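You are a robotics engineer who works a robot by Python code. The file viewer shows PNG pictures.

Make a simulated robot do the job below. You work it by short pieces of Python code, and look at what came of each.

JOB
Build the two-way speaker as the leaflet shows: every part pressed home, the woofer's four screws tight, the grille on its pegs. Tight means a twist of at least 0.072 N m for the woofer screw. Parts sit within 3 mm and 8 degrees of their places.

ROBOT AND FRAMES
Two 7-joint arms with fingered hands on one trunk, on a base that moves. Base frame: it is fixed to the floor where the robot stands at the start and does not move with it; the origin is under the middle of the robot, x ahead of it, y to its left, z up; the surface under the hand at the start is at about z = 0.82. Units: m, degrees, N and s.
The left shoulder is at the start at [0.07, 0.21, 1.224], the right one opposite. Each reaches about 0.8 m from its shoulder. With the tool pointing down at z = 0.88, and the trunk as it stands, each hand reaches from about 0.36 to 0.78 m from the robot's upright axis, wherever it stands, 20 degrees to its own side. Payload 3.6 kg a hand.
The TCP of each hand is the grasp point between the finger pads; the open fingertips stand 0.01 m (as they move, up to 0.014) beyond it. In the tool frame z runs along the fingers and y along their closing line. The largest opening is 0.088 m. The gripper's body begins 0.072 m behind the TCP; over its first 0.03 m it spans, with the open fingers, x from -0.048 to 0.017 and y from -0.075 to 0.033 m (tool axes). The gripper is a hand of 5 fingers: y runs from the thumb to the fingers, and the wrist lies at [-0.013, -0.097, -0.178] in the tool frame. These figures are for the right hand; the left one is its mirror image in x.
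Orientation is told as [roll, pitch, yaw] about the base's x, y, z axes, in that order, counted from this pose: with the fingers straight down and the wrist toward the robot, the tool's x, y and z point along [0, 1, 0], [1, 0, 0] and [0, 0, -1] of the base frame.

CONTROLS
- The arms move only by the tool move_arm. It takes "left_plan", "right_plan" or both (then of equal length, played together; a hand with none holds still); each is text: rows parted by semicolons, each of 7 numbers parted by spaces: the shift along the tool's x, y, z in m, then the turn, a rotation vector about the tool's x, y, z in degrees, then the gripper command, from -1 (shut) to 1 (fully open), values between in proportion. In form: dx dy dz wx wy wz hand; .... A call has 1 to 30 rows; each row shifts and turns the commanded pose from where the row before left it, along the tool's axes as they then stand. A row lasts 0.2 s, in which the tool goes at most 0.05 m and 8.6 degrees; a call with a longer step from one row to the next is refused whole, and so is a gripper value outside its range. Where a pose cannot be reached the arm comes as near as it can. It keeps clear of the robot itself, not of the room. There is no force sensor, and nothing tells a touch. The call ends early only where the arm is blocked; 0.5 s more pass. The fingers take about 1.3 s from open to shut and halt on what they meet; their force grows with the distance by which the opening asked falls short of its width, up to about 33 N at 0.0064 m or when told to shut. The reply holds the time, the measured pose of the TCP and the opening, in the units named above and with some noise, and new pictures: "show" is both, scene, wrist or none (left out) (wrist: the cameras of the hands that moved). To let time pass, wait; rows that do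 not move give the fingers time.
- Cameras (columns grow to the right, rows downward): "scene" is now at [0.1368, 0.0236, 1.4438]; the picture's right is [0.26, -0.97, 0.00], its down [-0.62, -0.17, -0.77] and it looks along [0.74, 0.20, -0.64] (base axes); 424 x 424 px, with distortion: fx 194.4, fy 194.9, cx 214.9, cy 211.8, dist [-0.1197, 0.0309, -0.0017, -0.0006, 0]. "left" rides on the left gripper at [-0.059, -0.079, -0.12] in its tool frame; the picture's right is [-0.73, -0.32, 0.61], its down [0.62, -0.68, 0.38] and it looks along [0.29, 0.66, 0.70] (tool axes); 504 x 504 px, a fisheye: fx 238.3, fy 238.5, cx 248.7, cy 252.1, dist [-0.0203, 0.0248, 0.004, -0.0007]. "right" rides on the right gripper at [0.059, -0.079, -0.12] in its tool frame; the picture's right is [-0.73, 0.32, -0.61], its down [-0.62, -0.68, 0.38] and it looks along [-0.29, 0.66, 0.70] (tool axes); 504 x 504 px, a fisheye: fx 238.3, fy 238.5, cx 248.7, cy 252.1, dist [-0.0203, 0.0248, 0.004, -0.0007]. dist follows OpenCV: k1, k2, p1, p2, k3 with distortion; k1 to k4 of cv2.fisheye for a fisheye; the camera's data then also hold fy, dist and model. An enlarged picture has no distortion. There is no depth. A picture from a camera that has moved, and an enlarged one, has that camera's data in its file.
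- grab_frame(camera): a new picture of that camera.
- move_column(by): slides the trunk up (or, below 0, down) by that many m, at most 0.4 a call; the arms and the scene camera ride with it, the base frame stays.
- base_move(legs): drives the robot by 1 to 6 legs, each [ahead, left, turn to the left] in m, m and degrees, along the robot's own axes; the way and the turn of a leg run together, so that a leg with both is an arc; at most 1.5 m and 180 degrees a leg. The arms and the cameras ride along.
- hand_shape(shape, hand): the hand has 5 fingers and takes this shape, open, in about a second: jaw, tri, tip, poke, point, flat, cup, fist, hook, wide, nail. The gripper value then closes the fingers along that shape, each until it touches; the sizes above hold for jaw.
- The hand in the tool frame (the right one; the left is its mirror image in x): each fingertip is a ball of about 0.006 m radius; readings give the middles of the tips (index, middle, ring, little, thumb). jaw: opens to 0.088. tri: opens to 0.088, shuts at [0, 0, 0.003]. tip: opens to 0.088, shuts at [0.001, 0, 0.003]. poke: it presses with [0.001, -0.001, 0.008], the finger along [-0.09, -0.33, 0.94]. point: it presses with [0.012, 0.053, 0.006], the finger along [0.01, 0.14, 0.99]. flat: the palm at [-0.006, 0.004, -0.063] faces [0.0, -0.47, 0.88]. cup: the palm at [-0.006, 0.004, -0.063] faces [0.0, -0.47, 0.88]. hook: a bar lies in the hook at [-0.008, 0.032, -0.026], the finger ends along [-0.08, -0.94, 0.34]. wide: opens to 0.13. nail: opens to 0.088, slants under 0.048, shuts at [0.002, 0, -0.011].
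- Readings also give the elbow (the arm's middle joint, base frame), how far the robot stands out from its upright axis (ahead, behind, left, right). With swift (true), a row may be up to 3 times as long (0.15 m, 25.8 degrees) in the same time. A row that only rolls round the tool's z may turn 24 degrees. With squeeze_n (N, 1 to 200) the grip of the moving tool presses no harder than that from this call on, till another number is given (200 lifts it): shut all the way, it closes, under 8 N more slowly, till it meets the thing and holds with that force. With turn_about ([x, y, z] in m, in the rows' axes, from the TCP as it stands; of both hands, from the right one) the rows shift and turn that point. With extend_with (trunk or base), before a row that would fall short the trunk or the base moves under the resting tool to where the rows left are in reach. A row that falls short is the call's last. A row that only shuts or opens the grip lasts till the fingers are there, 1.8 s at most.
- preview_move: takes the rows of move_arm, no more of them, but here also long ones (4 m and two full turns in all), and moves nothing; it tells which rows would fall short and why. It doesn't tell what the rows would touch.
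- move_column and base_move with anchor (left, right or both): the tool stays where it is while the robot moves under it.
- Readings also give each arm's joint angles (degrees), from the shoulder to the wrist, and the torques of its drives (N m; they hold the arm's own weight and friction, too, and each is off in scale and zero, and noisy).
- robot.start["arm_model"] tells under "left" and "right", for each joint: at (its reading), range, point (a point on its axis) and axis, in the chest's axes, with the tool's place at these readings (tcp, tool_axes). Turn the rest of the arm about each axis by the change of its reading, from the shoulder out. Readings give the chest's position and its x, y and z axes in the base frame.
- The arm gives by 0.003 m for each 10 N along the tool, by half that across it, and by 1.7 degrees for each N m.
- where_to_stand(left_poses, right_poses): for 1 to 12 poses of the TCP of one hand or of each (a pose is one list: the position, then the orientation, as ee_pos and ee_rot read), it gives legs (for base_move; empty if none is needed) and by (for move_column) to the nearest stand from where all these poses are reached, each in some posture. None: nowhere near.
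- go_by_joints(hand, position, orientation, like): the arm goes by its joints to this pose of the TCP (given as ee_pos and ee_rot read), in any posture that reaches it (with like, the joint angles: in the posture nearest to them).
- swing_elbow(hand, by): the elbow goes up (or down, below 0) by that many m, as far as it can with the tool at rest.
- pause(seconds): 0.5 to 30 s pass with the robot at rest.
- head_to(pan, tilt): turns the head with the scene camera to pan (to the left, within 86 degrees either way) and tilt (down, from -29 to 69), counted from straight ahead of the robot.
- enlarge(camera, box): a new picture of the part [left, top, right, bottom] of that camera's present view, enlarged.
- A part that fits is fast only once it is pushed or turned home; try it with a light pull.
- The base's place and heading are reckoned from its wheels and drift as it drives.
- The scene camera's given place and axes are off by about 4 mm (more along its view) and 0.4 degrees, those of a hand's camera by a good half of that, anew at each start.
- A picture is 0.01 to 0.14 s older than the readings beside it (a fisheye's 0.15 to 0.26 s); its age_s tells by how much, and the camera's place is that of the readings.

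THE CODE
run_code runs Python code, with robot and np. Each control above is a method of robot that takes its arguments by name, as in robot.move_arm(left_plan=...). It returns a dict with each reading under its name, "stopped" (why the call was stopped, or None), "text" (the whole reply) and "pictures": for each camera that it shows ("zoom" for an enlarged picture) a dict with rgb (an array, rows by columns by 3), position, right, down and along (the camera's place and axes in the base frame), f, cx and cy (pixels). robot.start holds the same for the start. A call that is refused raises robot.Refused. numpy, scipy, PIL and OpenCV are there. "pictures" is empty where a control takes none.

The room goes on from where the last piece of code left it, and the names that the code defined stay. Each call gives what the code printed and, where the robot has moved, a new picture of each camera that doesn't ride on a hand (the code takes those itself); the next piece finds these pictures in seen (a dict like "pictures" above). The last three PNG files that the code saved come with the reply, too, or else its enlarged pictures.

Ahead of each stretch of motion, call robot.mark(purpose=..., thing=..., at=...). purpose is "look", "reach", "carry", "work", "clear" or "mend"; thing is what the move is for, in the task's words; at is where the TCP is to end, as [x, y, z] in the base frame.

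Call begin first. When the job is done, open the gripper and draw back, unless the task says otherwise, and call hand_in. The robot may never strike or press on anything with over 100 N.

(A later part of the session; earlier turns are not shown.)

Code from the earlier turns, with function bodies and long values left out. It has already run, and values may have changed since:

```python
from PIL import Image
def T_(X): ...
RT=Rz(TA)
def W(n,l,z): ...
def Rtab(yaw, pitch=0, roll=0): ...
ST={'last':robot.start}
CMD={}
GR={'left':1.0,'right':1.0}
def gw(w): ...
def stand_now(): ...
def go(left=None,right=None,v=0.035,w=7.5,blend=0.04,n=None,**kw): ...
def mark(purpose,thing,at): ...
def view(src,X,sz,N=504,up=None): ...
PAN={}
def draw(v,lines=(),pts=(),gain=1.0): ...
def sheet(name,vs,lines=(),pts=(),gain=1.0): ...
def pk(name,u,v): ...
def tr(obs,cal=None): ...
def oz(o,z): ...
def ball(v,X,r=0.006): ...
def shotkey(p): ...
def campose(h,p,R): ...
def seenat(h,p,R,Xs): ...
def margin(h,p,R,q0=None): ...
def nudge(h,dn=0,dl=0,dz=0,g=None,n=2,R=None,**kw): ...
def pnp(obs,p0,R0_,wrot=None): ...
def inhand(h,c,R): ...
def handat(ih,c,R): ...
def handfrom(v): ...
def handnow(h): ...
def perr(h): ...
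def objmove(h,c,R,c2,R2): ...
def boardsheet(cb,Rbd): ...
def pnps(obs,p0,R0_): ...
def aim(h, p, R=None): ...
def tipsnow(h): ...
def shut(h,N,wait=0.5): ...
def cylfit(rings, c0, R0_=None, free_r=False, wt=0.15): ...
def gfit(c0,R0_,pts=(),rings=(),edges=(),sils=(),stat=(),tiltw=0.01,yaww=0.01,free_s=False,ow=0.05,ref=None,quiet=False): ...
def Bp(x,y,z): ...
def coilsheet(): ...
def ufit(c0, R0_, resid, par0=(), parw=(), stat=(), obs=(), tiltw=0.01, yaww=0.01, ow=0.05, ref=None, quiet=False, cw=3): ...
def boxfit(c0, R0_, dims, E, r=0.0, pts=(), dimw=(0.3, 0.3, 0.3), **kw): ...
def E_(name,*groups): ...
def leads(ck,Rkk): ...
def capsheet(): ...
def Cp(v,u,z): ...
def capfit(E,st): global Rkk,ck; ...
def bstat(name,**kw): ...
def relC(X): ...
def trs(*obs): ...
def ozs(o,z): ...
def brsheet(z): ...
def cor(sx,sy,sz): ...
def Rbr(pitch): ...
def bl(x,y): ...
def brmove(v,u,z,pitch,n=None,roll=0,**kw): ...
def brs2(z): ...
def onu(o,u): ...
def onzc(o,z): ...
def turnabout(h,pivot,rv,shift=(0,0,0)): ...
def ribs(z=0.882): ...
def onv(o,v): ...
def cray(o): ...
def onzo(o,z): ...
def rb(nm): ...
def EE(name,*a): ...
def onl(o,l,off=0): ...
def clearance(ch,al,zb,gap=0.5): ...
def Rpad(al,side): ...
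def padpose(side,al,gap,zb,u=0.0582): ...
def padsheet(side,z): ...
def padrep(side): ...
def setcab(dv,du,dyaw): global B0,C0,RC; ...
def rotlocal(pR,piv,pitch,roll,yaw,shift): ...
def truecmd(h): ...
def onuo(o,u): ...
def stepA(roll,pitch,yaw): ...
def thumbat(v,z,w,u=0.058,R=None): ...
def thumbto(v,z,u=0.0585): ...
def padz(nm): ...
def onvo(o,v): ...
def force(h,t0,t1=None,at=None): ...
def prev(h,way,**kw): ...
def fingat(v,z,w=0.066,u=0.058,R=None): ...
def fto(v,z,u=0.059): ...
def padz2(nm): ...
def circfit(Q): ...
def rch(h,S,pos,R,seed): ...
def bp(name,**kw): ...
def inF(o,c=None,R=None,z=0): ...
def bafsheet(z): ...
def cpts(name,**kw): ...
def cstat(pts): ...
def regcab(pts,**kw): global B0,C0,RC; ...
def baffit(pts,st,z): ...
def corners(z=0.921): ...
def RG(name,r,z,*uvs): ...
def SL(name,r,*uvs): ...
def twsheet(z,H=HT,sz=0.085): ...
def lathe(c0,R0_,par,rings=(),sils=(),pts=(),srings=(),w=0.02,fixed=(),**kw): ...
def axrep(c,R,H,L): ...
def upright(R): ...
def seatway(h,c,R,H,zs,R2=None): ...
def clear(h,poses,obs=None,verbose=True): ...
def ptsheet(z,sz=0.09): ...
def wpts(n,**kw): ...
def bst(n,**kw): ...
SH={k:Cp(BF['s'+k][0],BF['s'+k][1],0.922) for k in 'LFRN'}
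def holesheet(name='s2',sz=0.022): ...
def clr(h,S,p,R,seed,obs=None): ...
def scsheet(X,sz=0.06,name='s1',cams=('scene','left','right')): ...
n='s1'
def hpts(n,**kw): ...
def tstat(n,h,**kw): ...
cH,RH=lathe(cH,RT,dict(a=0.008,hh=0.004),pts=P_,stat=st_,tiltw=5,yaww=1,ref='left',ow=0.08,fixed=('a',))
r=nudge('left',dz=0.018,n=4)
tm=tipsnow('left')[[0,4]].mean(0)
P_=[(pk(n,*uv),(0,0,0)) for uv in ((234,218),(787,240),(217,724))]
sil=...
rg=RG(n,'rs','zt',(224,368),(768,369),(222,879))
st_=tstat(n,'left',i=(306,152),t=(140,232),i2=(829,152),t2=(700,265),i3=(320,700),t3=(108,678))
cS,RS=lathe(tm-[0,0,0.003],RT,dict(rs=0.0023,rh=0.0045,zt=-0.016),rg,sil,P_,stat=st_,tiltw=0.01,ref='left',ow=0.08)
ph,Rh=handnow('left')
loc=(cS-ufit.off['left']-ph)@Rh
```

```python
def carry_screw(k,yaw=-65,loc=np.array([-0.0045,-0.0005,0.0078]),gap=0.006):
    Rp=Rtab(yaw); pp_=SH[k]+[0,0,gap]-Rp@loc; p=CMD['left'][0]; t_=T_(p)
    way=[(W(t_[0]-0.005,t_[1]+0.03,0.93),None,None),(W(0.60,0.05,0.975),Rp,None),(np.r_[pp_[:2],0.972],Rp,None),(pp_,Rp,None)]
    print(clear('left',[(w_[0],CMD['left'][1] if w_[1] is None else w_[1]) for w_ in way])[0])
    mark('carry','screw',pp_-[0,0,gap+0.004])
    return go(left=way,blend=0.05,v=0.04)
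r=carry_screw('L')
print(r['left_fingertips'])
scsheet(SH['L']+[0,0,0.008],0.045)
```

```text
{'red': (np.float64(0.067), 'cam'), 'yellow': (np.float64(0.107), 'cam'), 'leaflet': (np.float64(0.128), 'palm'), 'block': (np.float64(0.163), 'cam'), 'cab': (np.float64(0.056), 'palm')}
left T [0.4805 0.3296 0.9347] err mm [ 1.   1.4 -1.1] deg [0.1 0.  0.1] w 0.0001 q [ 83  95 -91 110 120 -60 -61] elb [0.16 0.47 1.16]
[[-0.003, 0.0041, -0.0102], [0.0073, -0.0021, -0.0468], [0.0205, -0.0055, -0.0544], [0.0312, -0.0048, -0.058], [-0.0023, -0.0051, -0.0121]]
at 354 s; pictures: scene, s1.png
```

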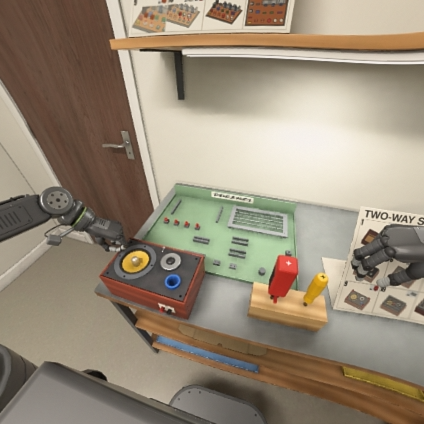

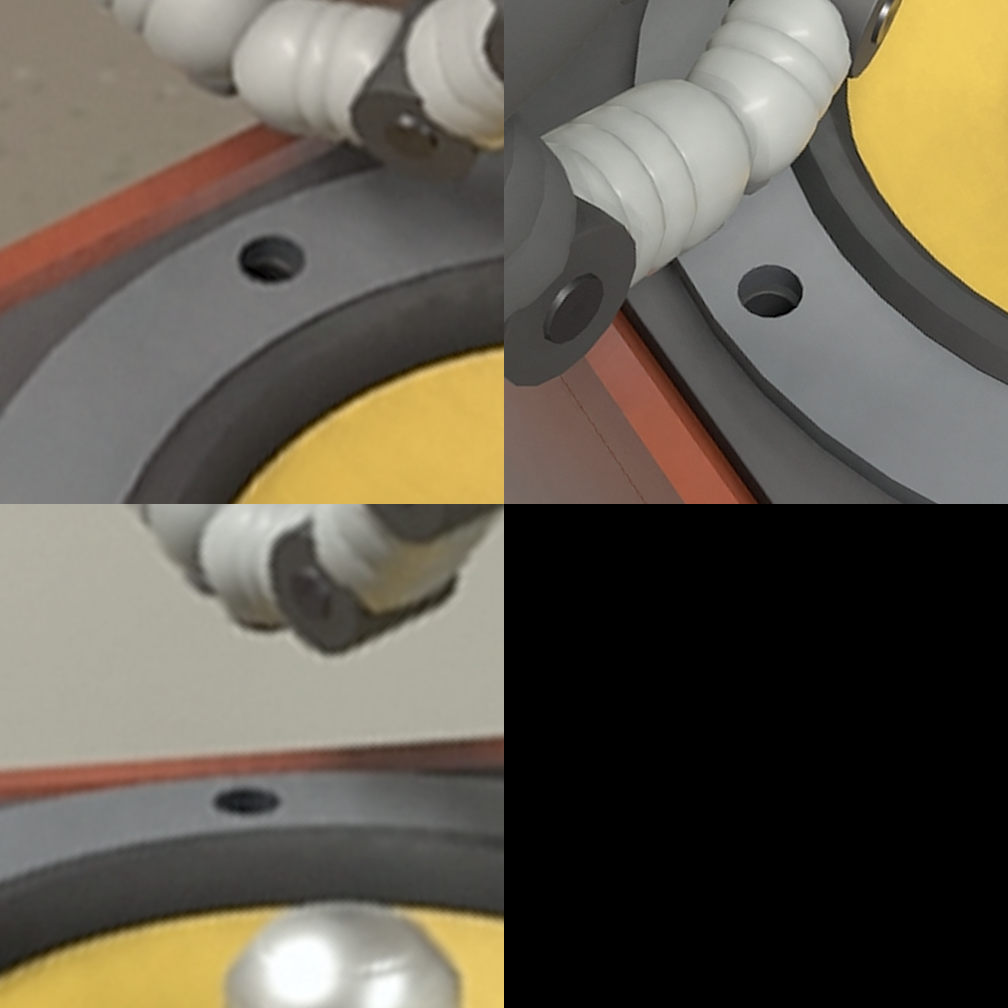

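```python
sheet('s1',[view('scene',W(0.70,-0.06,0.825),0.30),view('scene',W(0.66,0.18,0.825),0.30),view('scene',W(0.47,0.0,0.825),0.30),view('scene',W(0.475,0.22,0.92),0.30)],gain=1.3)
sheet('s2',[view('right',W(0.68,-0.12,0.825),0.25),view('left',W(0.65,0.05,0.825),0.3),view('scene',W(0.85,-0.04,0.825),0.30),view('scene',W(0.85,0.22,0.825),0.30)],gain=1.3)
```

```text
at 354 s; pictures: s1.png, s2.png
```

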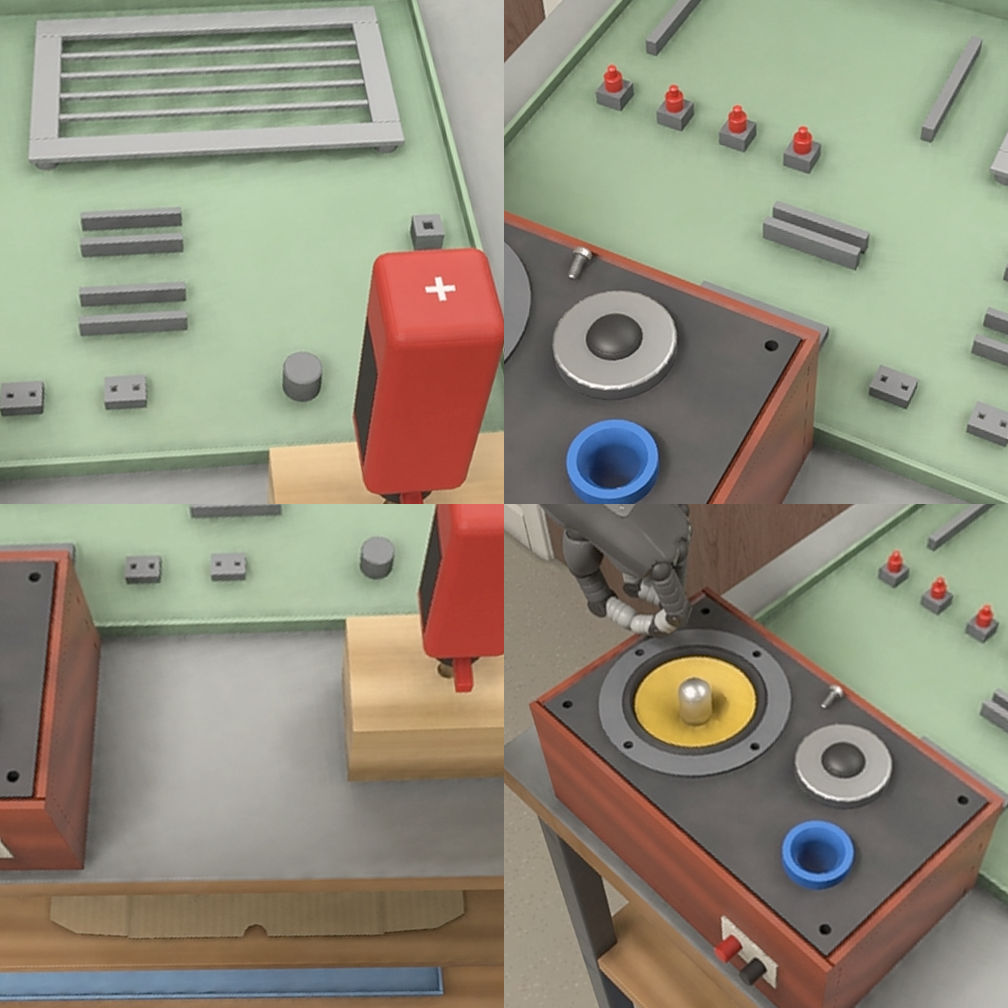

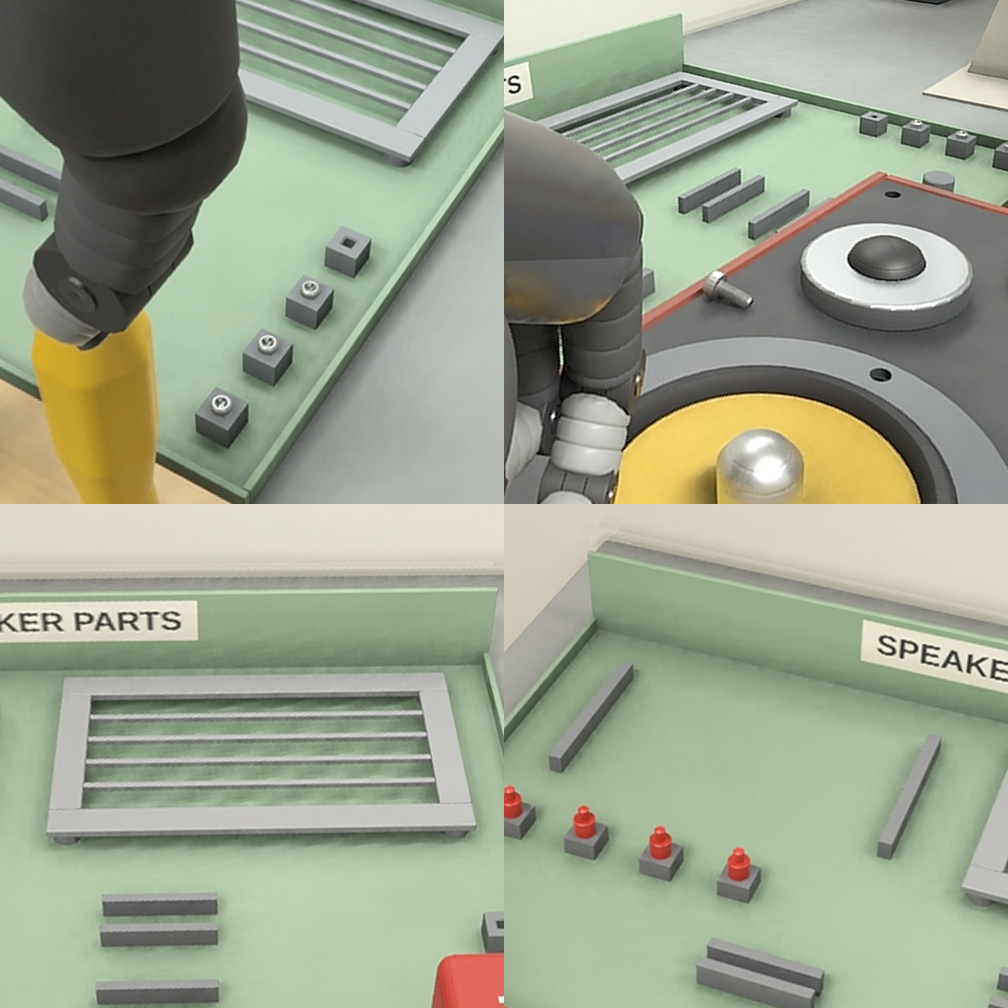

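```python
Xl=oz(pk('s1',580,262),0.922); print(T_(Xl))
scsheet(Xl,0.04)
```

```text
[0.5358 0.2134 0.922 ]
at 354 s; pictures: s1.png
```

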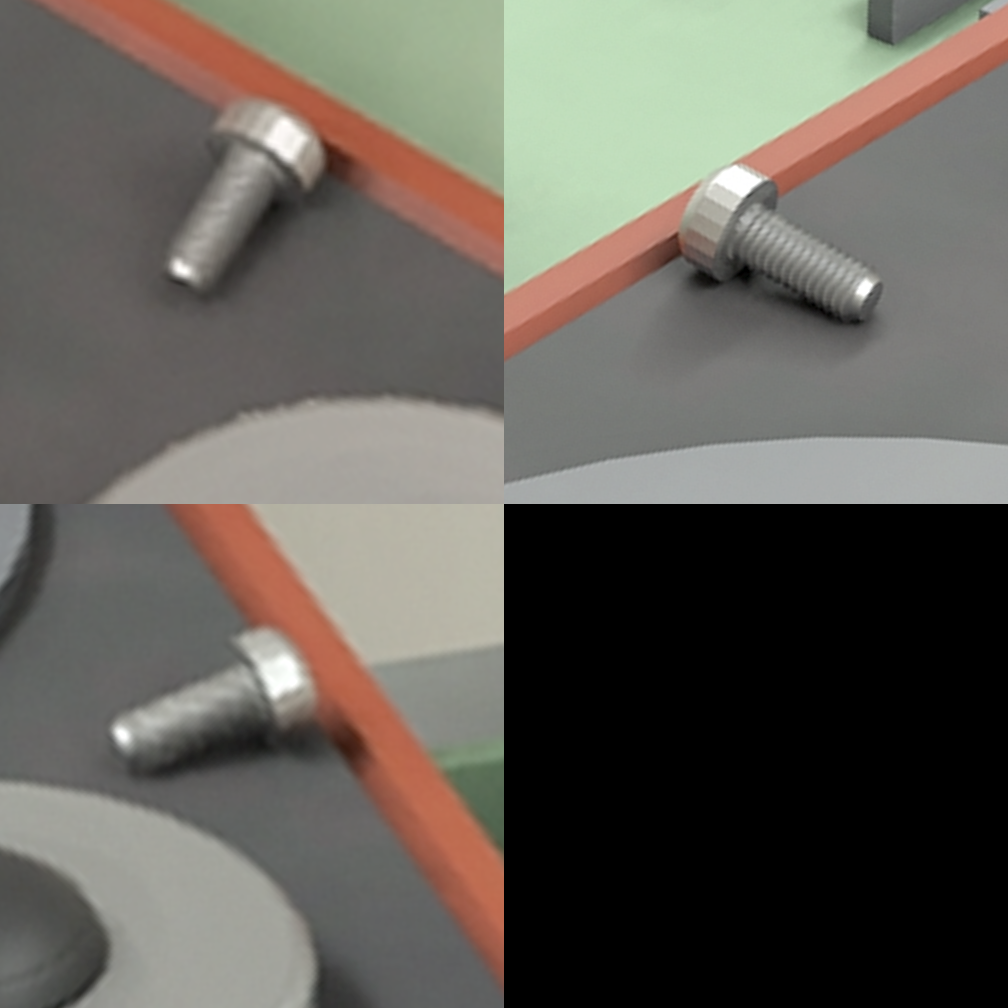

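```python
tipL,e1=tr([pk(n,183,277),pk(n,871,298),pk(n,119,745)]); neck,e2=tr([pk(n,258,163),pk(n,746,229),pk(n,256,697)])
print(T_(tipL),e1,T_(neck),e2); ax=(neck-tipL); print(np.linalg.norm(ax), (ax/np.linalg.norm(ax))@RT)
for nm,a_,b_ in (('tip',(183,277),0.9213),('neck',(258,163),0.9233)): print(nm,relC(oz(pk(n,*a_),b_)))
for nm,a_,b_ in (('tip',(871,298),0.9213),('neck',(746,229),0.9233)): print(nm,relC(oz(pk(n,*a_),b_)))
# wall edges in left view
for uv in ((600,268),(600,290),(600,308),(900,62),(900,85),(900,105)): print(uv,[relC(oz(pk(n,*uv),z))[0].round(1) for z in (0.919,0.921,0.922)])
```

```text
[0.5248 0.2125 0.9223] [0.9 0.7 0.6] [0.5365 0.2138 0.9243] [0.8 0.5 0.4]
0.011948670238337684 [0.9795 0.1145 0.1657]
tip [ 51.9  -5.8 921.3]
neck [ 63.6  -4.1 923.3]
tip [ 50.4  -6.3 921.3]
neck [ 62.3  -5.1 923.3]
(600, 268) [np.float64(71.8), np.float64(69.6), np.float64(68.5)]
(600, 290) [np.float64(69.6), np.float64(67.4), np.float64(66.3)]
(600, 308) [np.float64(67.8), np.float64(65.6), np.float64(64.5)]
(900, 62) [np.float64(75.3), np.float64(73.0), np.float64(71.9)]
(900, 85) [np.float64(72.6), np.float64(70.4), np.float64(69.3)]
(900, 105) [np.float64(70.4), np.float64(68.2), np.float64(67.1)]
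at 354 s; pictures: none, as the robot has not moved
```

```python
S=stand_now(); qL=ST['last']['left_joint angles']
HC=Cp(0.0648,-0.0044,0.9236); print(T_(HC))
for al in (20,30,40,50):
    for pt in (0,):
        print('pick',al,pt,clr('left',S,HC+[0,0,0.004],Rtab(-83,pt,-al),qL)[:2], clr('left',S,HC+[0,0,0.04],Rtab(-83,pt,-al),qL)[:2])
for k in 'FR':
  for be in (40,50,60):
    for yw in (-83,-60,-40,-110):
        print(k,be,yw,clr('left',S,SH[k]+[0,0,0.018],Rtab(yw,0,be),qL))
```

```text
[0.5392 0.214  0.9236]
pick 20 0 (array([ 84.,  62., -93.,  88., 129., -78., -58.]), 0.0) (array([  93.,   62., -100.,   89.,  133.,  -79.,  -57.]), 0.0002)
pick 30 0 (array([ 100.,   54., -121.,   79.,  148.,  -79.,  -65.]), 0.0005) (array([ 112.,   51., -133.,   80.,  156.,  -79.,  -67.]), 0.0008)
pick 40 0 (array([ 107.,   47., -139.,   76.,  162.,  -79.,  -69.]), 0.0216) (array([ 113.,   48., -140.,   80.,  162.,  -79.,  -66.]), 0.0295)
pick 50 0 (array([ 105.,   47., -137.,   77.,  162.,  -79.,  -63.]), 0.0555) (array([ 111.,   49., -138.,   81.,  162.,  -79.,  -60.]), 0.0629)
F 40 -83 (array([ 71.,  97., -87., 125., 107., -26., -85.]), 0.0, (0.043, 'cam/cab'), array([0.15, 0.47, 1.16]))
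F 40 -60 (array([ 68.,  96., -86., 136.,  44., -31., -10.]), 0.0, (0.047, 'cam/cab'), array([0.16, 0.47, 1.16]))
F 40 -40 (array([ 68.,  89., -86., 141.,  25., -55.,  21.]), 0.0, (0.045, 'cam/cab'), array([0.19, 0.47, 1.15]))
F 40 -110 (array([  72.,   90.,  -86.,  110.,  137.,  -51., -129.]), 0.0, (0.048, 'palm/cab'), array([0.19, 0.47, 1.15]))
F 50 -83 (array([ 70.,  99., -92., 128., 105., -14., -93.]), 0.0, (0.022, 'cam/cab'), array([0.14, 0.47, 1.16]))
F 50 -60 (array([ 68.,  96., -92., 139.,  15., -31.,   8.]), 0.0, (0.03, 'cam/cab'), array([0.15, 0.47, 1.16]))
F 50 -40 (array([ 68.,  86., -92., 142.,   9., -60.,  24.]), 0.0096, (0.025, 'cam/cab'), array([0.21, 0.47, 1.14]))
F 50 -110 (array([  79.,   94.,  -97.,  112.,  147.,  -44., -146.]), 0.0, (0.04, 'palm/cab'), array([0.17, 0.47, 1.15]))
F 60 -83 (array([  88.,  102., -114.,  130.,  111.,   -5., -110.]), 0.0, (0.005, 'cam/cab'), array([0.12, 0.47, 1.15]))
F 60 -60 (array([  69.,   96., -100.,  141.,  -12.,  -35.,   22.]), 0.0, (0.017, 'cam/cab'), array([0.16, 0.47, 1.15]))
F 60 -40 (array([ 66.,  82., -97., 142.,  -7., -68.,  27.]), 0.0126, (0.009, 'cam/cab'), array([0.22, 0.46, 1.13]))
F 60 -110 (array([  95.,   96., -117.,  112.,  158.,  -41., -164.]), 0.0, (0.029, 'palm/cab'), array([0.15, 0.47, 1.14]))
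R 40 -83 (array([ 66., 101., -86., 141.,  79., -22., -57.]), 0.0, (0.048, 'palm/cab'), array([0.13, 0.47, 1.17]))
R 40 -60 (array([ 79.,  96., -99., 142.,  45., -32.,  -9.]), 0.0457, (0.048, 'palm/cab'), array([0.15, 0.47, 1.15]))
R 40 -40 (array([  87.,   82., -103.,  142.,   34.,  -61.,   22.]), 0.0722, (0.048, 'palm/cab'), array([0.23, 0.46, 1.15]))
R 40 -110 (array([  76.,   97.,  -92.,  127.,  129.,  -42., -119.]), 0.0, (0.044, 'cam/cab'), array([0.15, 0.47, 1.16]))
R 50 -83 (array([ 69., 103., -96., 142.,  60., -11., -50.]), 0.0082, (0.04, 'palm/cab'), array([0.12, 0.47, 1.17]))
R 50 -60 (array([  88.,   98., -116.,  142.,   15.,  -26.,    5.]), 0.0638, (0.04, 'palm/cab'), array([0.14, 0.47, 1.14]))
R 50 -40 (array([  93.,   70., -120.,  142.,   13.,  -74.,   35.]), 0.083, (0.04, 'palm/cab'), array([0.29, 0.44, 1.15]))
R 50 -110 (array([  87.,  100., -107.,  129.,  136.,  -35., -136.]), 0.0002, (0.025, 'cam/cab'), array([0.13, 0.47, 1.15]))
R 60 -83 (array([  97.,  108., -127.,  142.,   40.,   -7.,  -46.]), 0.0127, (0.029, 'palm/cab'), array([0.09, 0.46, 1.13]))
R 60 -60 (array([  83.,   96., -125.,  142.,  -37.,  -33.,   38.]), 0.0691, (0.029, 'palm/cab'), array([0.15, 0.47, 1.14]))
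R 60 -40 (array([ -2.,  50., -36., 142., -31., -79.,  -2.]), 0.0812, (0.026, 'fore/cab'), array([0.18, 0.38, 0.94]))
R 60 -110 (array([ 110.,  106., -131.,  129.,  139.,  -35., -150.]), 0.0, (0.01, 'cam/cab'), array([0.1 , 0.46, 1.12]))
at 354 s; pictures: none, as the robot has not moved
```

```python
for z in (1.22,1.26,1.30):
    S2=S[:3]+(z,); print(z)
    for al in (30,35,40):
        print(' pick',al,clr('left',S2,HC+[0,0,0.004],Rtab(-83,0,-al),qL)[:2], clr('left',S2,HC+[0,0,0.03],Rtab(-83,0,-al),qL)[:2])
    for k in 'FRL':
        for yw in (-83,-65): print(' ',k,yw,clr('left',S2,SH[k]+[0,0,0.018],Rtab(yw,0,45),qL)[:3])
    print(' standing',clr('left',S2,W(0.66,-0.166,0.845),Rtab(-70),qL)[:3],clr('left',S2,W(0.585,-0.166,0.845),Rtab(-100),qL)[:3])
```

```text
1.22
 pick 30 (array([  82.,   53., -105.,   74.,  138.,  -79.,  -66.]), 0.0003) (array([  88.,   54., -111.,   76.,  142.,  -79.,  -65.]), 0.0003)
 pick 35 (array([  92.,   47., -126.,   68.,  154.,  -79.,  -73.]), 0.0009) (array([  98.,   47., -132.,   71.,  158.,  -79.,  -73.]), 0.0011)
 pick 40 (array([  95.,   43., -136.,   67.,  162.,  -79.,  -75.]), 0.013) (array([ 100.,   45., -137.,   71.,  162.,  -79.,  -73.]), 0.0157)
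  F -83 (array([  62.,   93.,  -93.,  122.,  112.,  -10., -102.]), 0.0, (0.032, 'cam/cab'))
  F -65 (array([ 61.,  92., -95., 130.,   9., -20.,  11.]), 0.0, (0.038, 'cam/cab'))
  R -83 (array([  63.,   96., -101.,  137.,   28.,   -9.,  -20.]), 0.0, (0.044, 'palm/cab'))
  R -65 (array([  61.,   92., -102.,  142.,   -8.,  -31.,   23.]), 0.0094, (0.044, 'palm/cab'))
  L -83 (array([  96.,  109., -124.,  122.,  128.,  -23., -125.]), 0.0, (0.044, 'palm/cab'))
  L -65 (array([  82.,  107., -117.,  131.,   33.,   -9.,  -21.]), 0.0, (0.044, 'palm/cab'))
 standing (array([ 65.,  -0., -85.,  50.,  84., -44., -27.]), 0.0, (0.036, 'cam/red')) (array([ 64.,   4., -86.,  60.,  96., -54., -55.]), 0.0, (0.008, 'cam/red'))
1.26
 pick 30 (array([ 73.,  51., -98.,  69., 134., -79., -68.]), 0.0002) (array([  78.,   52., -102.,   72.,  137.,  -79.,  -67.]), 0.0002)
 pick 35 (array([  83.,   45., -120.,   63.,  151.,  -79.,  -75.]), 0.0007) (array([  88.,   46., -123.,   67.,  153.,  -79.,  -73.]), 0.0008)
 pick 40 (array([  88.,   41., -133.,   61.,  162.,  -79.,  -78.]), 0.0113) (array([  93.,   42., -135.,   65.,  162.,  -79.,  -76.]), 0.0121)
  F -83 (array([  46.,   89.,  -84.,  118.,  137.,   -5., -129.]), 0.0, (0.032, 'cam/cab'))
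  F -65 (array([ 56.,  88., -96., 126., -11., -20.,  27.]), 0.0, (0.038, 'cam/cab'))
  R -83 (array([  63.,   91., -108.,  132.,  -15.,   -9.,   19.]), 0.0, (0.044, 'palm/cab'))
  R -65 (array([  53.,   87., -102.,  138.,  -21.,  -34.,   32.]), 0.0, (0.044, 'palm/cab'))
  L -83 (array([ 108.,  107., -142.,  117.,  131.,  -21., -134.]), 0.0, (0.044, 'palm/cab'))
  L -65 (array([ 102.,  107., -140.,  126.,   23.,   -8.,  -17.]), 0.0, (0.044, 'palm/cab'))
 standing (array([ 61.,  -4., -83.,  40.,  86., -41., -36.]), 0.0, (0.036, 'cam/red')) (array([ 60.,   0., -84.,  52.,  96., -53., -61.]), 0.0, (0.008, 'cam/red'))
1.3
 pick 30 (array([ 66.,  47., -93.,  62., 131., -79., -72.]), 0.0002) (array([ 70.,  50., -96.,  67., 133., -79., -70.]), 0.0002)
 pick 35 (array([  76.,   42., -117.,   56.,  150.,  -79.,  -79.]), 0.0009) (array([  80.,   44., -118.,   61.,  150.,  -79.,  -76.]), 0.0008)
 pick 40 (array([  81.,   38., -131.,   54.,  162.,  -79.,  -82.]), 0.0126) (array([  86.,   40., -133.,   59.,  162.,  -79.,  -79.]), 0.0114)
  F -83 (array([ -11.,   79.,  -25.,  112.,  113.,  -10., -114.]), 0.0, (0.032, 'cam/cab'))
  F -65 (array([ 45.,  83., -90., 120., -26., -20.,  40.]), 0.0, (0.038, 'cam/cab'))
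  R -83 (array([  53.,   86., -104.,  126.,  131.,   11., -130.]), 0.0, (0.044, 'palm/cab'))
  R -65 (array([  48.,   82., -102.,  132.,  -31.,  -35.,   40.]), 0.0, (0.044, 'palm/cab'))
  L -83 (array([ 102.,   99., -145.,  113.,  162.,  -14., -164.]), 0.0092, (0.044, 'palm/cab'))
  L -65 (array([  49.,   94., -101.,  120.,  116.,   17., -105.]), 0.0, (0.044, 'palm/cab'))
 standing (array([ 57., -14., -77.,  20.,  92., -40., -54.]), 0.0, (0.032, 'fore/red')) (array([ 55.,  -4., -82.,  41.,  96., -53., -70.]), 0.0, (0.008, 'cam/red'))
at 354 s; pictures: none, as the robot has not moved
```

```python
Rg=Rtab(-83.3,0,-24); p=CMD['left'][0]
hov=HC+[0,0,0.002]-Rg[:,2]*0.035
way=[(p+[0,0,0.03],None,None),(hov,Rg,None)]
print(prev('left',way+[(HC+[0,0,0.002]-Rg[:,2]*0.002,Rg,None)]))
mark('mend','screw',HC)
```

```text
every row is in reach
at 354 s; pictures: scene
```

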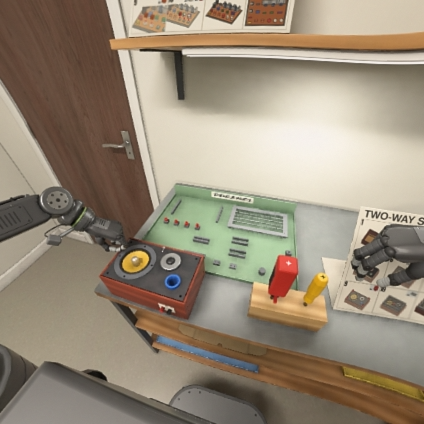

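```python
r=go(left=way,squeeze_n=200)
r=robot.hand_shape(shape='tip',hand='left'); ST['last']=r; GR['left']=1.0
t0=np.array(ST['last']['left_joint torques'])
r=go(left=[(HC+[0,0,0.0025]-Rg[:,2]*0.017,Rg,gw(0.017))],n=6)
print(r['left_fingertips'])
tp=tipsnow('left')[[0,4]]; print(((tp-HC)@RT*1000).round(1))
scsheet(HC+[0,0,0.006],0.055)
```

```text
left T [0.5528 0.217  0.9583] err mm [-0.5  1.4  0.7] deg [-0.1 -0.  -0.2] w 0.0001 q [  97   57 -108   81  139  -81  -61] elb [0.35 0.4  1.17]
left T [0.5458 0.2162 0.9397] err mm [-0.3  1.4 -1.9] deg [-0.1 -0.1 -0.1] w 0.0135 q [  95   58 -108   83  138  -79  -62] elb [0.34 0.41 1.16]
[[-0.0011, 0.0132, 0.0039], [0.0075, -0.0025, -0.0394], [0.021, -0.0061, -0.0456], [0.0297, -0.0071, -0.0519], [0.0001, -0.0142, 0.0013]]
[[  7.  -11.9  14. ]
 [  6.   15.6  15.9]]
at 360 s; pictures: scene, s1.png
```

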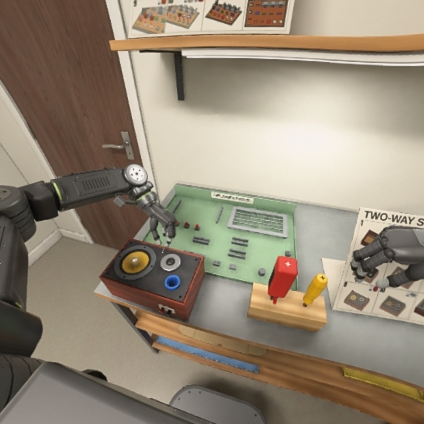

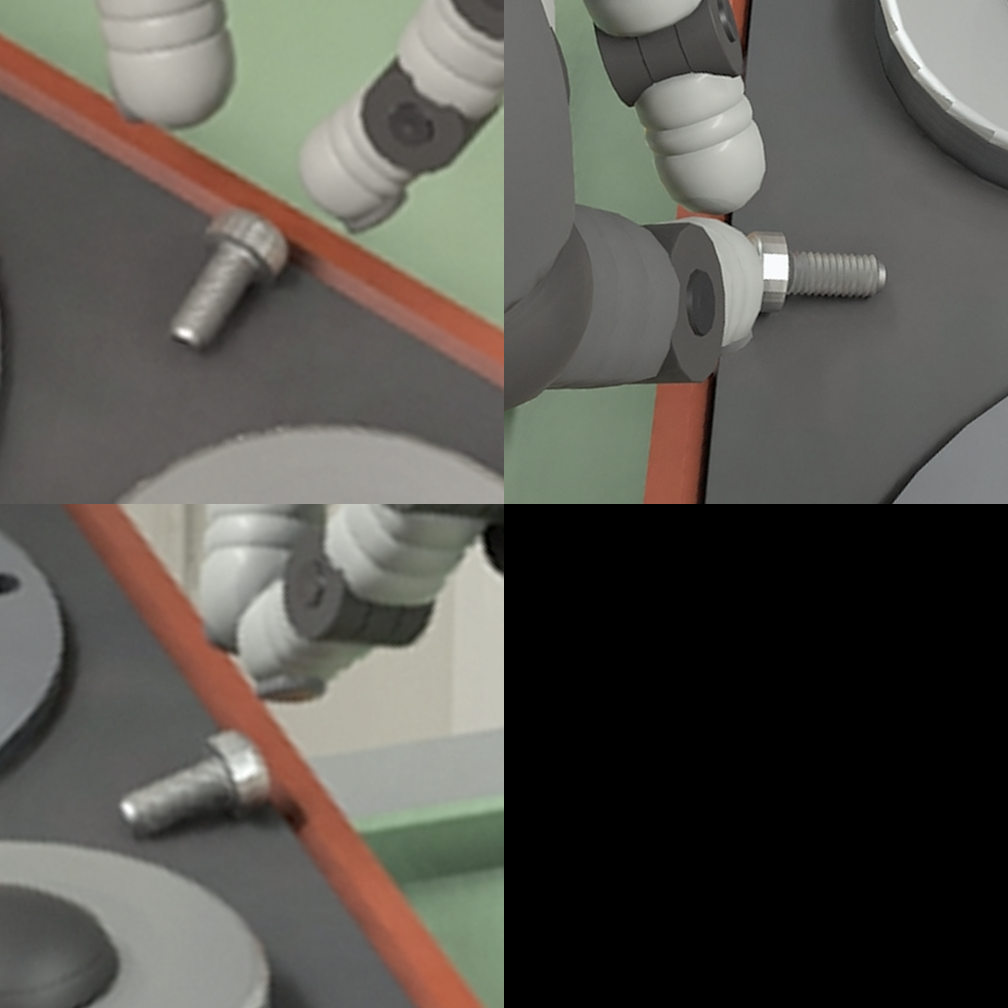

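```python
def Raxis(a):
    a=a/np.linalg.norm(a); x=np.cross([0,1.,0],a); x/=np.linalg.norm(x); return np.c_[x,np.cross(a,x),a]
P_=[(pk(n,*uv),(0,0,-0.016)) for uv in ((183,337),(884,273),(129,812))]+[(pk(n,*uv),(0,0,-0.004)) for uv in ((242,255),(787,272),(229,776))]
st_=tstat(n,'left',i=(347,177),t=(173,70),i2=(710,160),i3=(281,645),t3=(256,597))
cS,RS=lathe(HC+ax/np.linalg.norm(ax)*0.002,Raxis(ax),dict(rs=0.0023),(),SL(n,'rs',(800,252),(860,252),(800,294),(860,296)),P_,stat=st_,tiltw=0.01,yaww=0.001,ref='left',ow=0.1)
a_=RS[:,2]; HCh=cS-a_*0.0023; tp=tipsnow('left')[[0,4]]
print(a_@RT, np.degrees(np.arctan2(*(a_@RT)[1::-1])), T_(HCh),((tp-HCh)@RT*1000).round(1), ufit.res.round(1))
```

```text
centre [0.5421 0.2114 0.9251] rpy [-23.3   80.46 -16.71] par [2.44] rms 1.39 max 4.06 {'left': [1.6, -2.1, 1.4], 'scene': [-3.3, -5.1, 7.0], 'right': [2.0, -4.2, -0.8]}
[0.9812 0.1185 0.1523] 6.888007337399219 [0.5398 0.2112 0.9248] [[ 6.4 -9.1 12.8]
 [ 5.4 18.3 14.7]] [-0.   0.2 -0.1 -0.   0.4 -0.8 -0.4  0.1  0.3 -0.2 -0.6  0.3  0.6  0.  -0.7 -0.5  0.9  0.4 -0.  -0.7  0.3  0.6  0.7 -0.6 -0.  -1.2  2.1  0.9  0.5 -1.9  1.2
  4.  -2.2 -4.1 -2.7  1.5  2.9]
at 360 s; pictures: none, as the robot has not moved
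```

```python
r=robot.pause(seconds=0.5) if False else None
vs=[view(c_,tp.mean(0)-[0,0,0.004],0.06) for c_ in ('scene','left','right')]
im=Image.new('RGB',(1008,1008))
for i,v_ in enumerate(vs): im.paste(draw(v_,[ball(v_,X_) for X_ in tp],[*tp,HC],1.3),((i%2)*504,(i//2)*504))
im.save('s1.png'); PAN['s1']=(vs,504,2)
```

```text
at 360 s; pictures: s1.png
```

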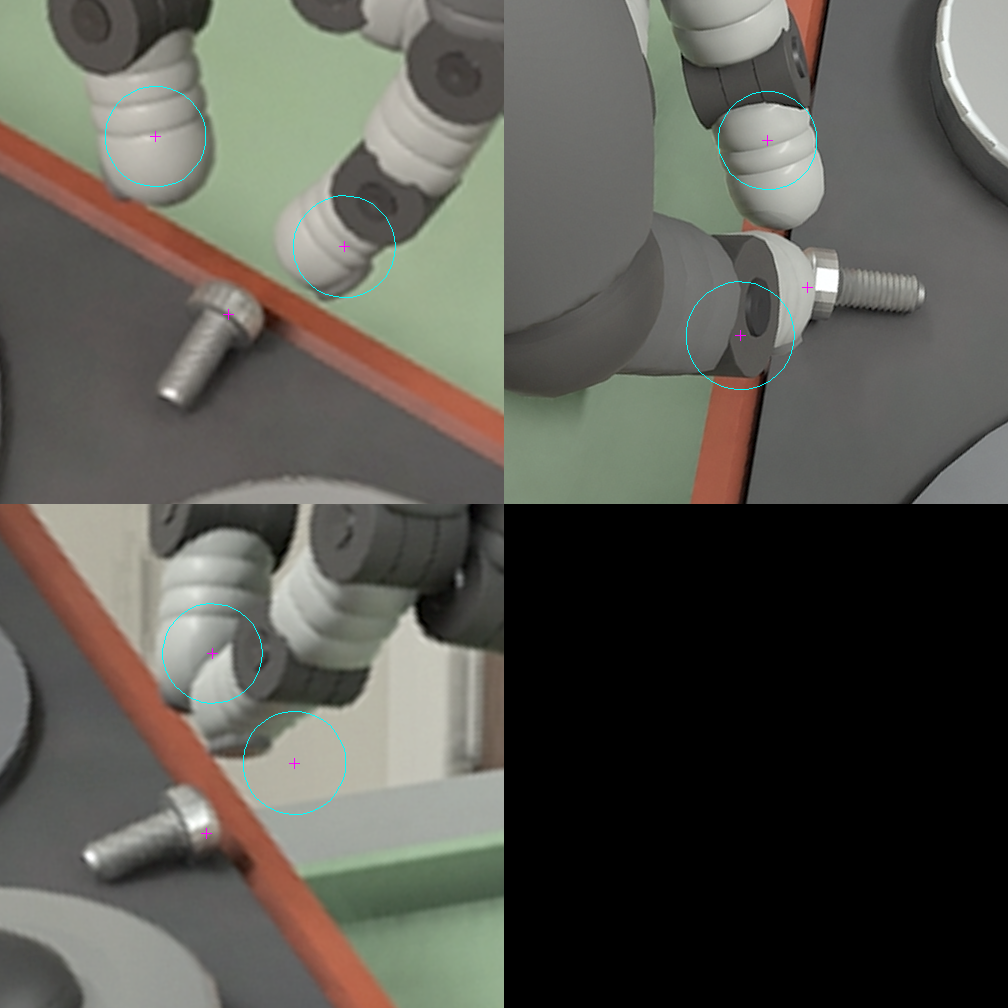

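```python
g_=robot.grab_frame(camera='left'); print([k for k in g_ if k!='pictures']); print(g_['text'][:600])
print(gw(0.017),GR)
```

```text
['stopped', 'text', 'taken']
taken
-0.6136363636363635 {'left': np.float64(-0.6136363636363635), 'right': np.float64(-0.43181818181818177)}
at 360 s; pictures: none, as the robot has not moved
```

```python
r=robot.pause(seconds=0.5); ST['last']=r; print(r['left_fingertips'],r['left_width'])
tp=tipsnow('left')[[0,4]]
def tipsheet(X,sz=0.05,h='left',cams=('scene','left','right'),extra=()):
    tp=tipsnow(h)[[0,4]]; vs=[view(c_,X,sz) for c_ in cams]; im=Image.new('RGB',(1008,504*((len(cams)+1)//2)))
    for i,v_ in enumerate(vs): im.paste(draw(v_,[ball(v_,X_) for X_ in tp],[*extra],1.3),((i%2)*504,(i//2)*504))
    im.save('s1.png'); PAN['s1']=(vs,504,2)
tipsheet(tp.mean(0)-[0,0,0.004],0.06)
```

```text
[[0.0002, 0.0138, 0.0035], [0.0075, -0.0025, -0.0394], [0.021, -0.0061, -0.0456], [0.0297, -0.0071, -0.0519], [0.0, -0.0152, 0.0022]] 0.0177
at 361 s; pictures: scene, s1.png
```

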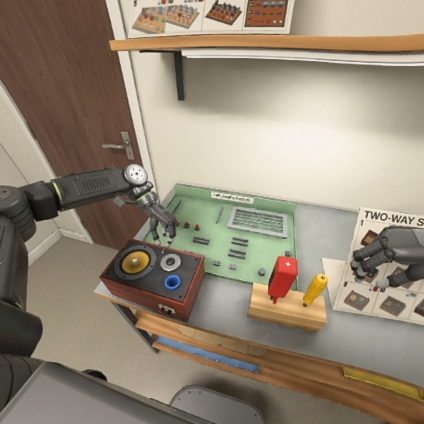

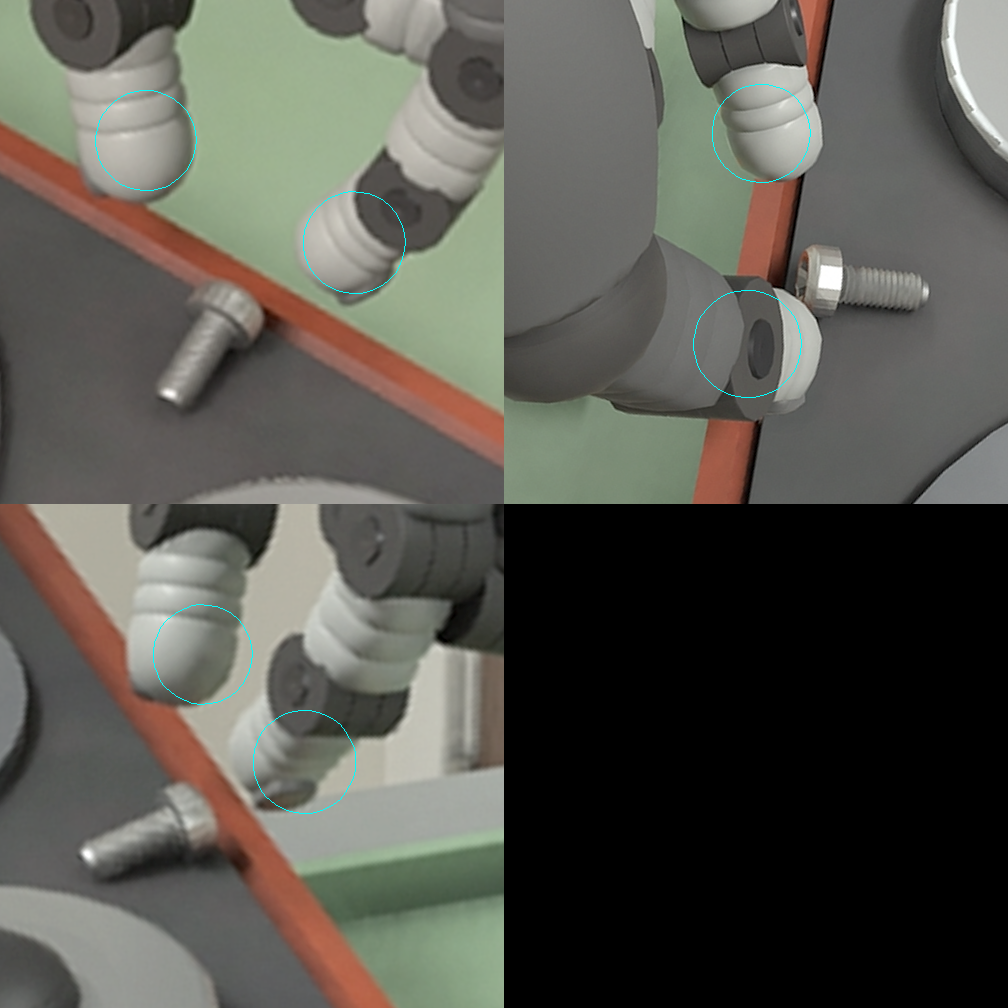

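```python
P_=[(pk(n,*uv),(0,0,-0.016)) for uv in ((171,399),(928,292),(89,858))]+[(pk(n,*uv),(0,0,-0.004)) for uv in ((226,321),(841,282),(179,824))]
st_=tstat(n,'left',i=(346,241),t=(136,143),i2=(772,131),t2=(763,345),i3=(279,748),t3=(184,648))
cS,RS=lathe(HC+ax/np.linalg.norm(ax)*0.002,Raxis(ax),dict(rs=0.0023),(),(),P_,stat=st_,tiltw=0.01,yaww=0.001,ow=0.12)
a_=RS[:,2]; HCh=cS-a_*0.0023; tp=tipsnow('left')[[0,4]]
print(a_@RT, np.degrees(np.arctan2(*(a_@RT)[1::-1])), T_(HCh),((tp-HCh)@RT*1000).round(1), ufit.res.round(1))
```

```text
centre [0.5422 0.2133 0.9246] rpy [-19.76  78.87 -14.01] par [2.3] rms 0.24 max 0.76 {'scene': [0.4, -0.8, 0.1], 'left': [2.0, -1.1, -2.2], 'right': [1.6, -2.8, -0.4]}
[0.9778 0.1044 0.1816] 6.095316840288502 [0.5399 0.2131 0.9242] [[  7.7 -11.5  13.3]
 [  4.7  17.4  14.6]] [-0.   0.1  0.  -0.1 -0.1  0.1 -0.2 -0.1 -0.2 -0.4  0.1 -0.1  0.8 -0.   0.1 -0.1  0.   0.  -0.  -0.2 -0.1  0.4 -0.   0.2 -0.5 -0.  -0.1 -0.1  0.2 -0.1  0.5
 -0.2 -0.3 -0.1  0.2  0.4]
at 361 s; pictures: none, as the robot has not moved
```

```python
t0=np.array(ST['last']['left_joint torques'])
d_=HCh-a_*0.0002+[0,0,0.002]-tp.mean(0)
r=go(left=[(CMD['left'][0]+d_*[1,1,0.5],None,None),(CMD['left'][0]+d_,None,None)],n=4,blend=0.004)
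tp=tipsnow('left')[[0,4]]; print(((tp-HCh)@RT*1000).round(1), force('left',t0))
tipsheet(HCh,0.05)
```

```text
left T [0.541  0.2129 0.9295] err mm [ 1.3  1.1 -0.2] deg [ 0.  -0.1 -0.1] w 0.0176 q [  94   59 -108   85  138  -77  -62] elb [0.34 0.41 1.16]
[[  1.9 -14.4   2.6]
 [ -1.   14.5   3.9]] (array([-0.6, -1.1, -3.8]), array([-0.63, -0.27,  0.45, -0.1 ,  0.01, -0.07, -0.13]))
at 362 s; pictures: scene, s1.png
```

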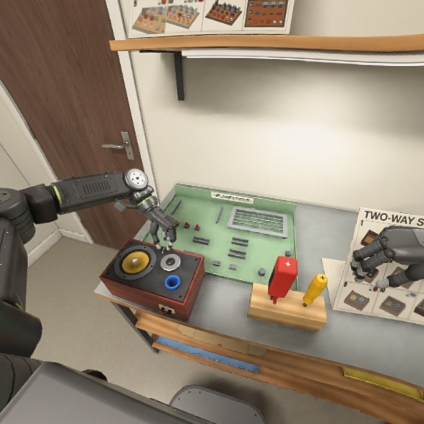

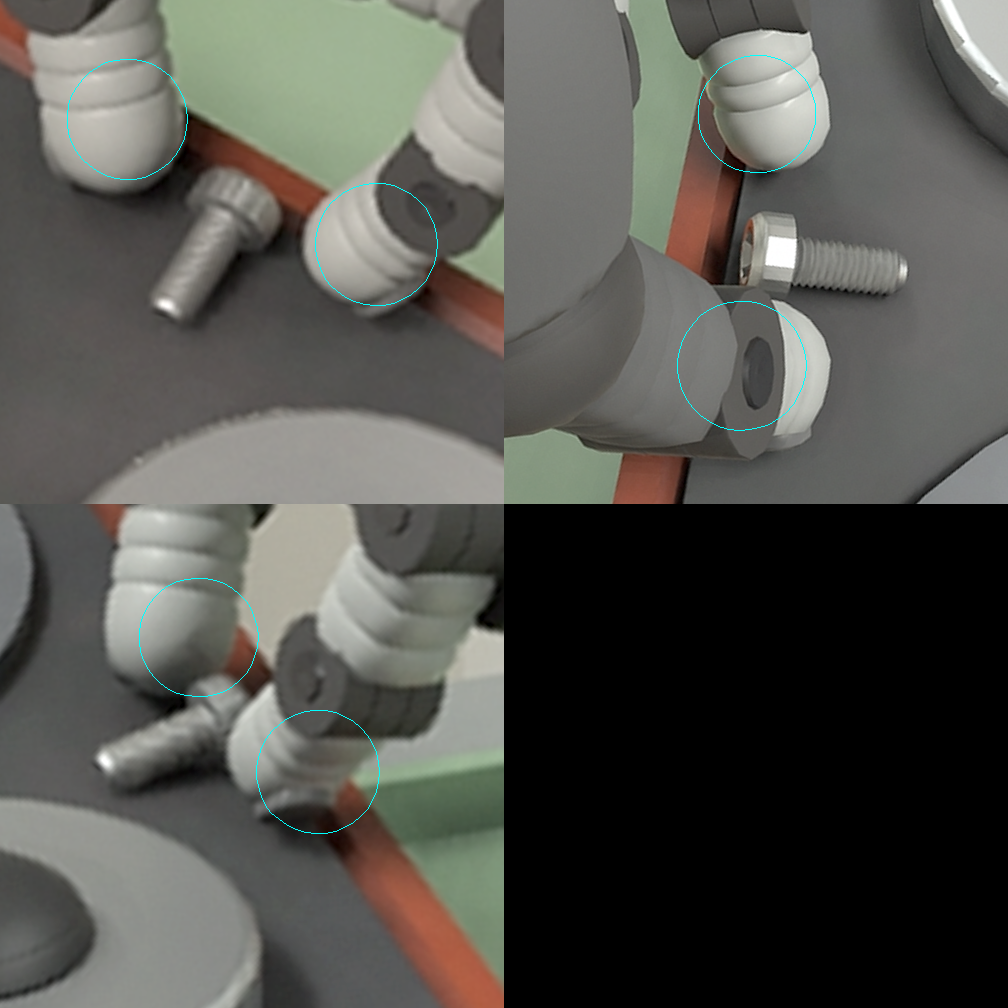

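```python
r=nudge('left',dn=-0.0011,dz=0.0,n=1)
shut('left',4,wait=0.5)
tp=tipsnow('left')[[0,4]]; print(((tp-HCh)@RT*1000).round(1), force('left',t0))
scsheet(HCh,0.04)
```

```text
left T [0.5411 0.2124 0.9294] err mm [ 2.5  0.6 -0.3] deg [ 0.1 -0.2 -0.3] w 0.0182 q [  94   59 -108   85  138  -77  -62] elb [0.34 0.41 1.16]
width 0.0001 [[-0.001, 0.0036, 0.0033], [0.0073, -0.0036, -0.0454], [-0.0007, -0.0115, 0.0039]]
[[-1.8 -4.7  3.7]
 [-3.5 10.3  3.1]] (array([-0.3, -2.9, -6.6]), array([-0.14,  0.26,  0.11,  0.11,  0.03, -0.01, -0.09]))
at 364 s; pictures: scene, s1.png
```

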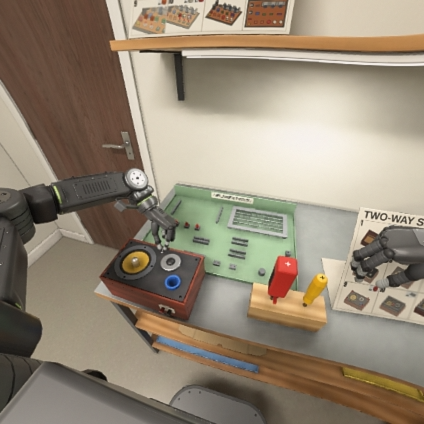

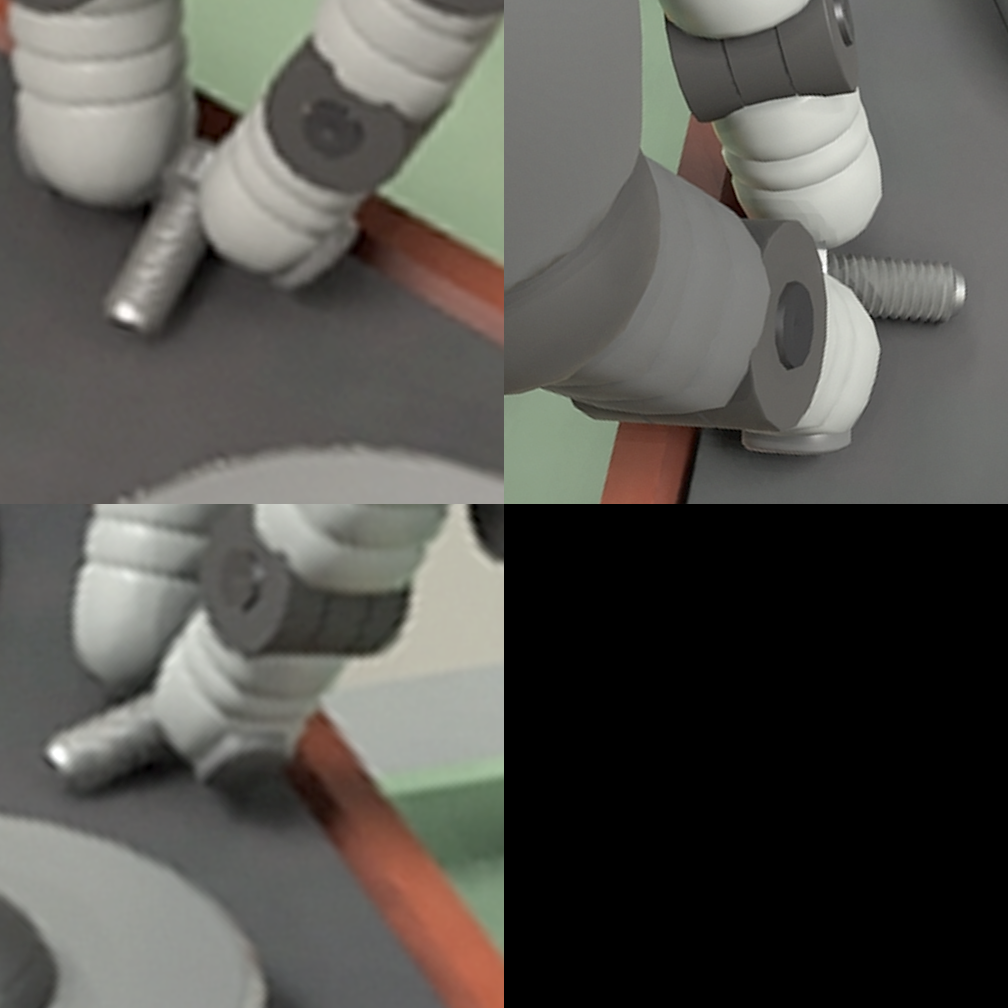

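```python
r=nudge('left',dn=-0.002,dz=0.012,n=4)
print(r['left_fingertips'],r['left_width'])
tp=tipsnow('left')[[0,4]]
scsheet(tp.mean(0)-[0.003,0,0.003],0.04)
```

```text
left T [0.537  0.2135 0.9408] err mm [ 0.4  1.7 -0.9] deg [-0.1 -0.1 -0.1] w 0.0001 q [  95   60 -107   86  138  -78  -60] elb [0.34 0.42 1.16]
[[-0.0019, 0.0011, 0.0036], [0.0073, -0.0036, -0.0454], [0.0212, -0.0052, -0.0522], [0.0305, -0.0059, -0.0572], [-0.0003, -0.0046, 0.0017]] 0.0001
at 366 s; pictures: scene, s1.png
```

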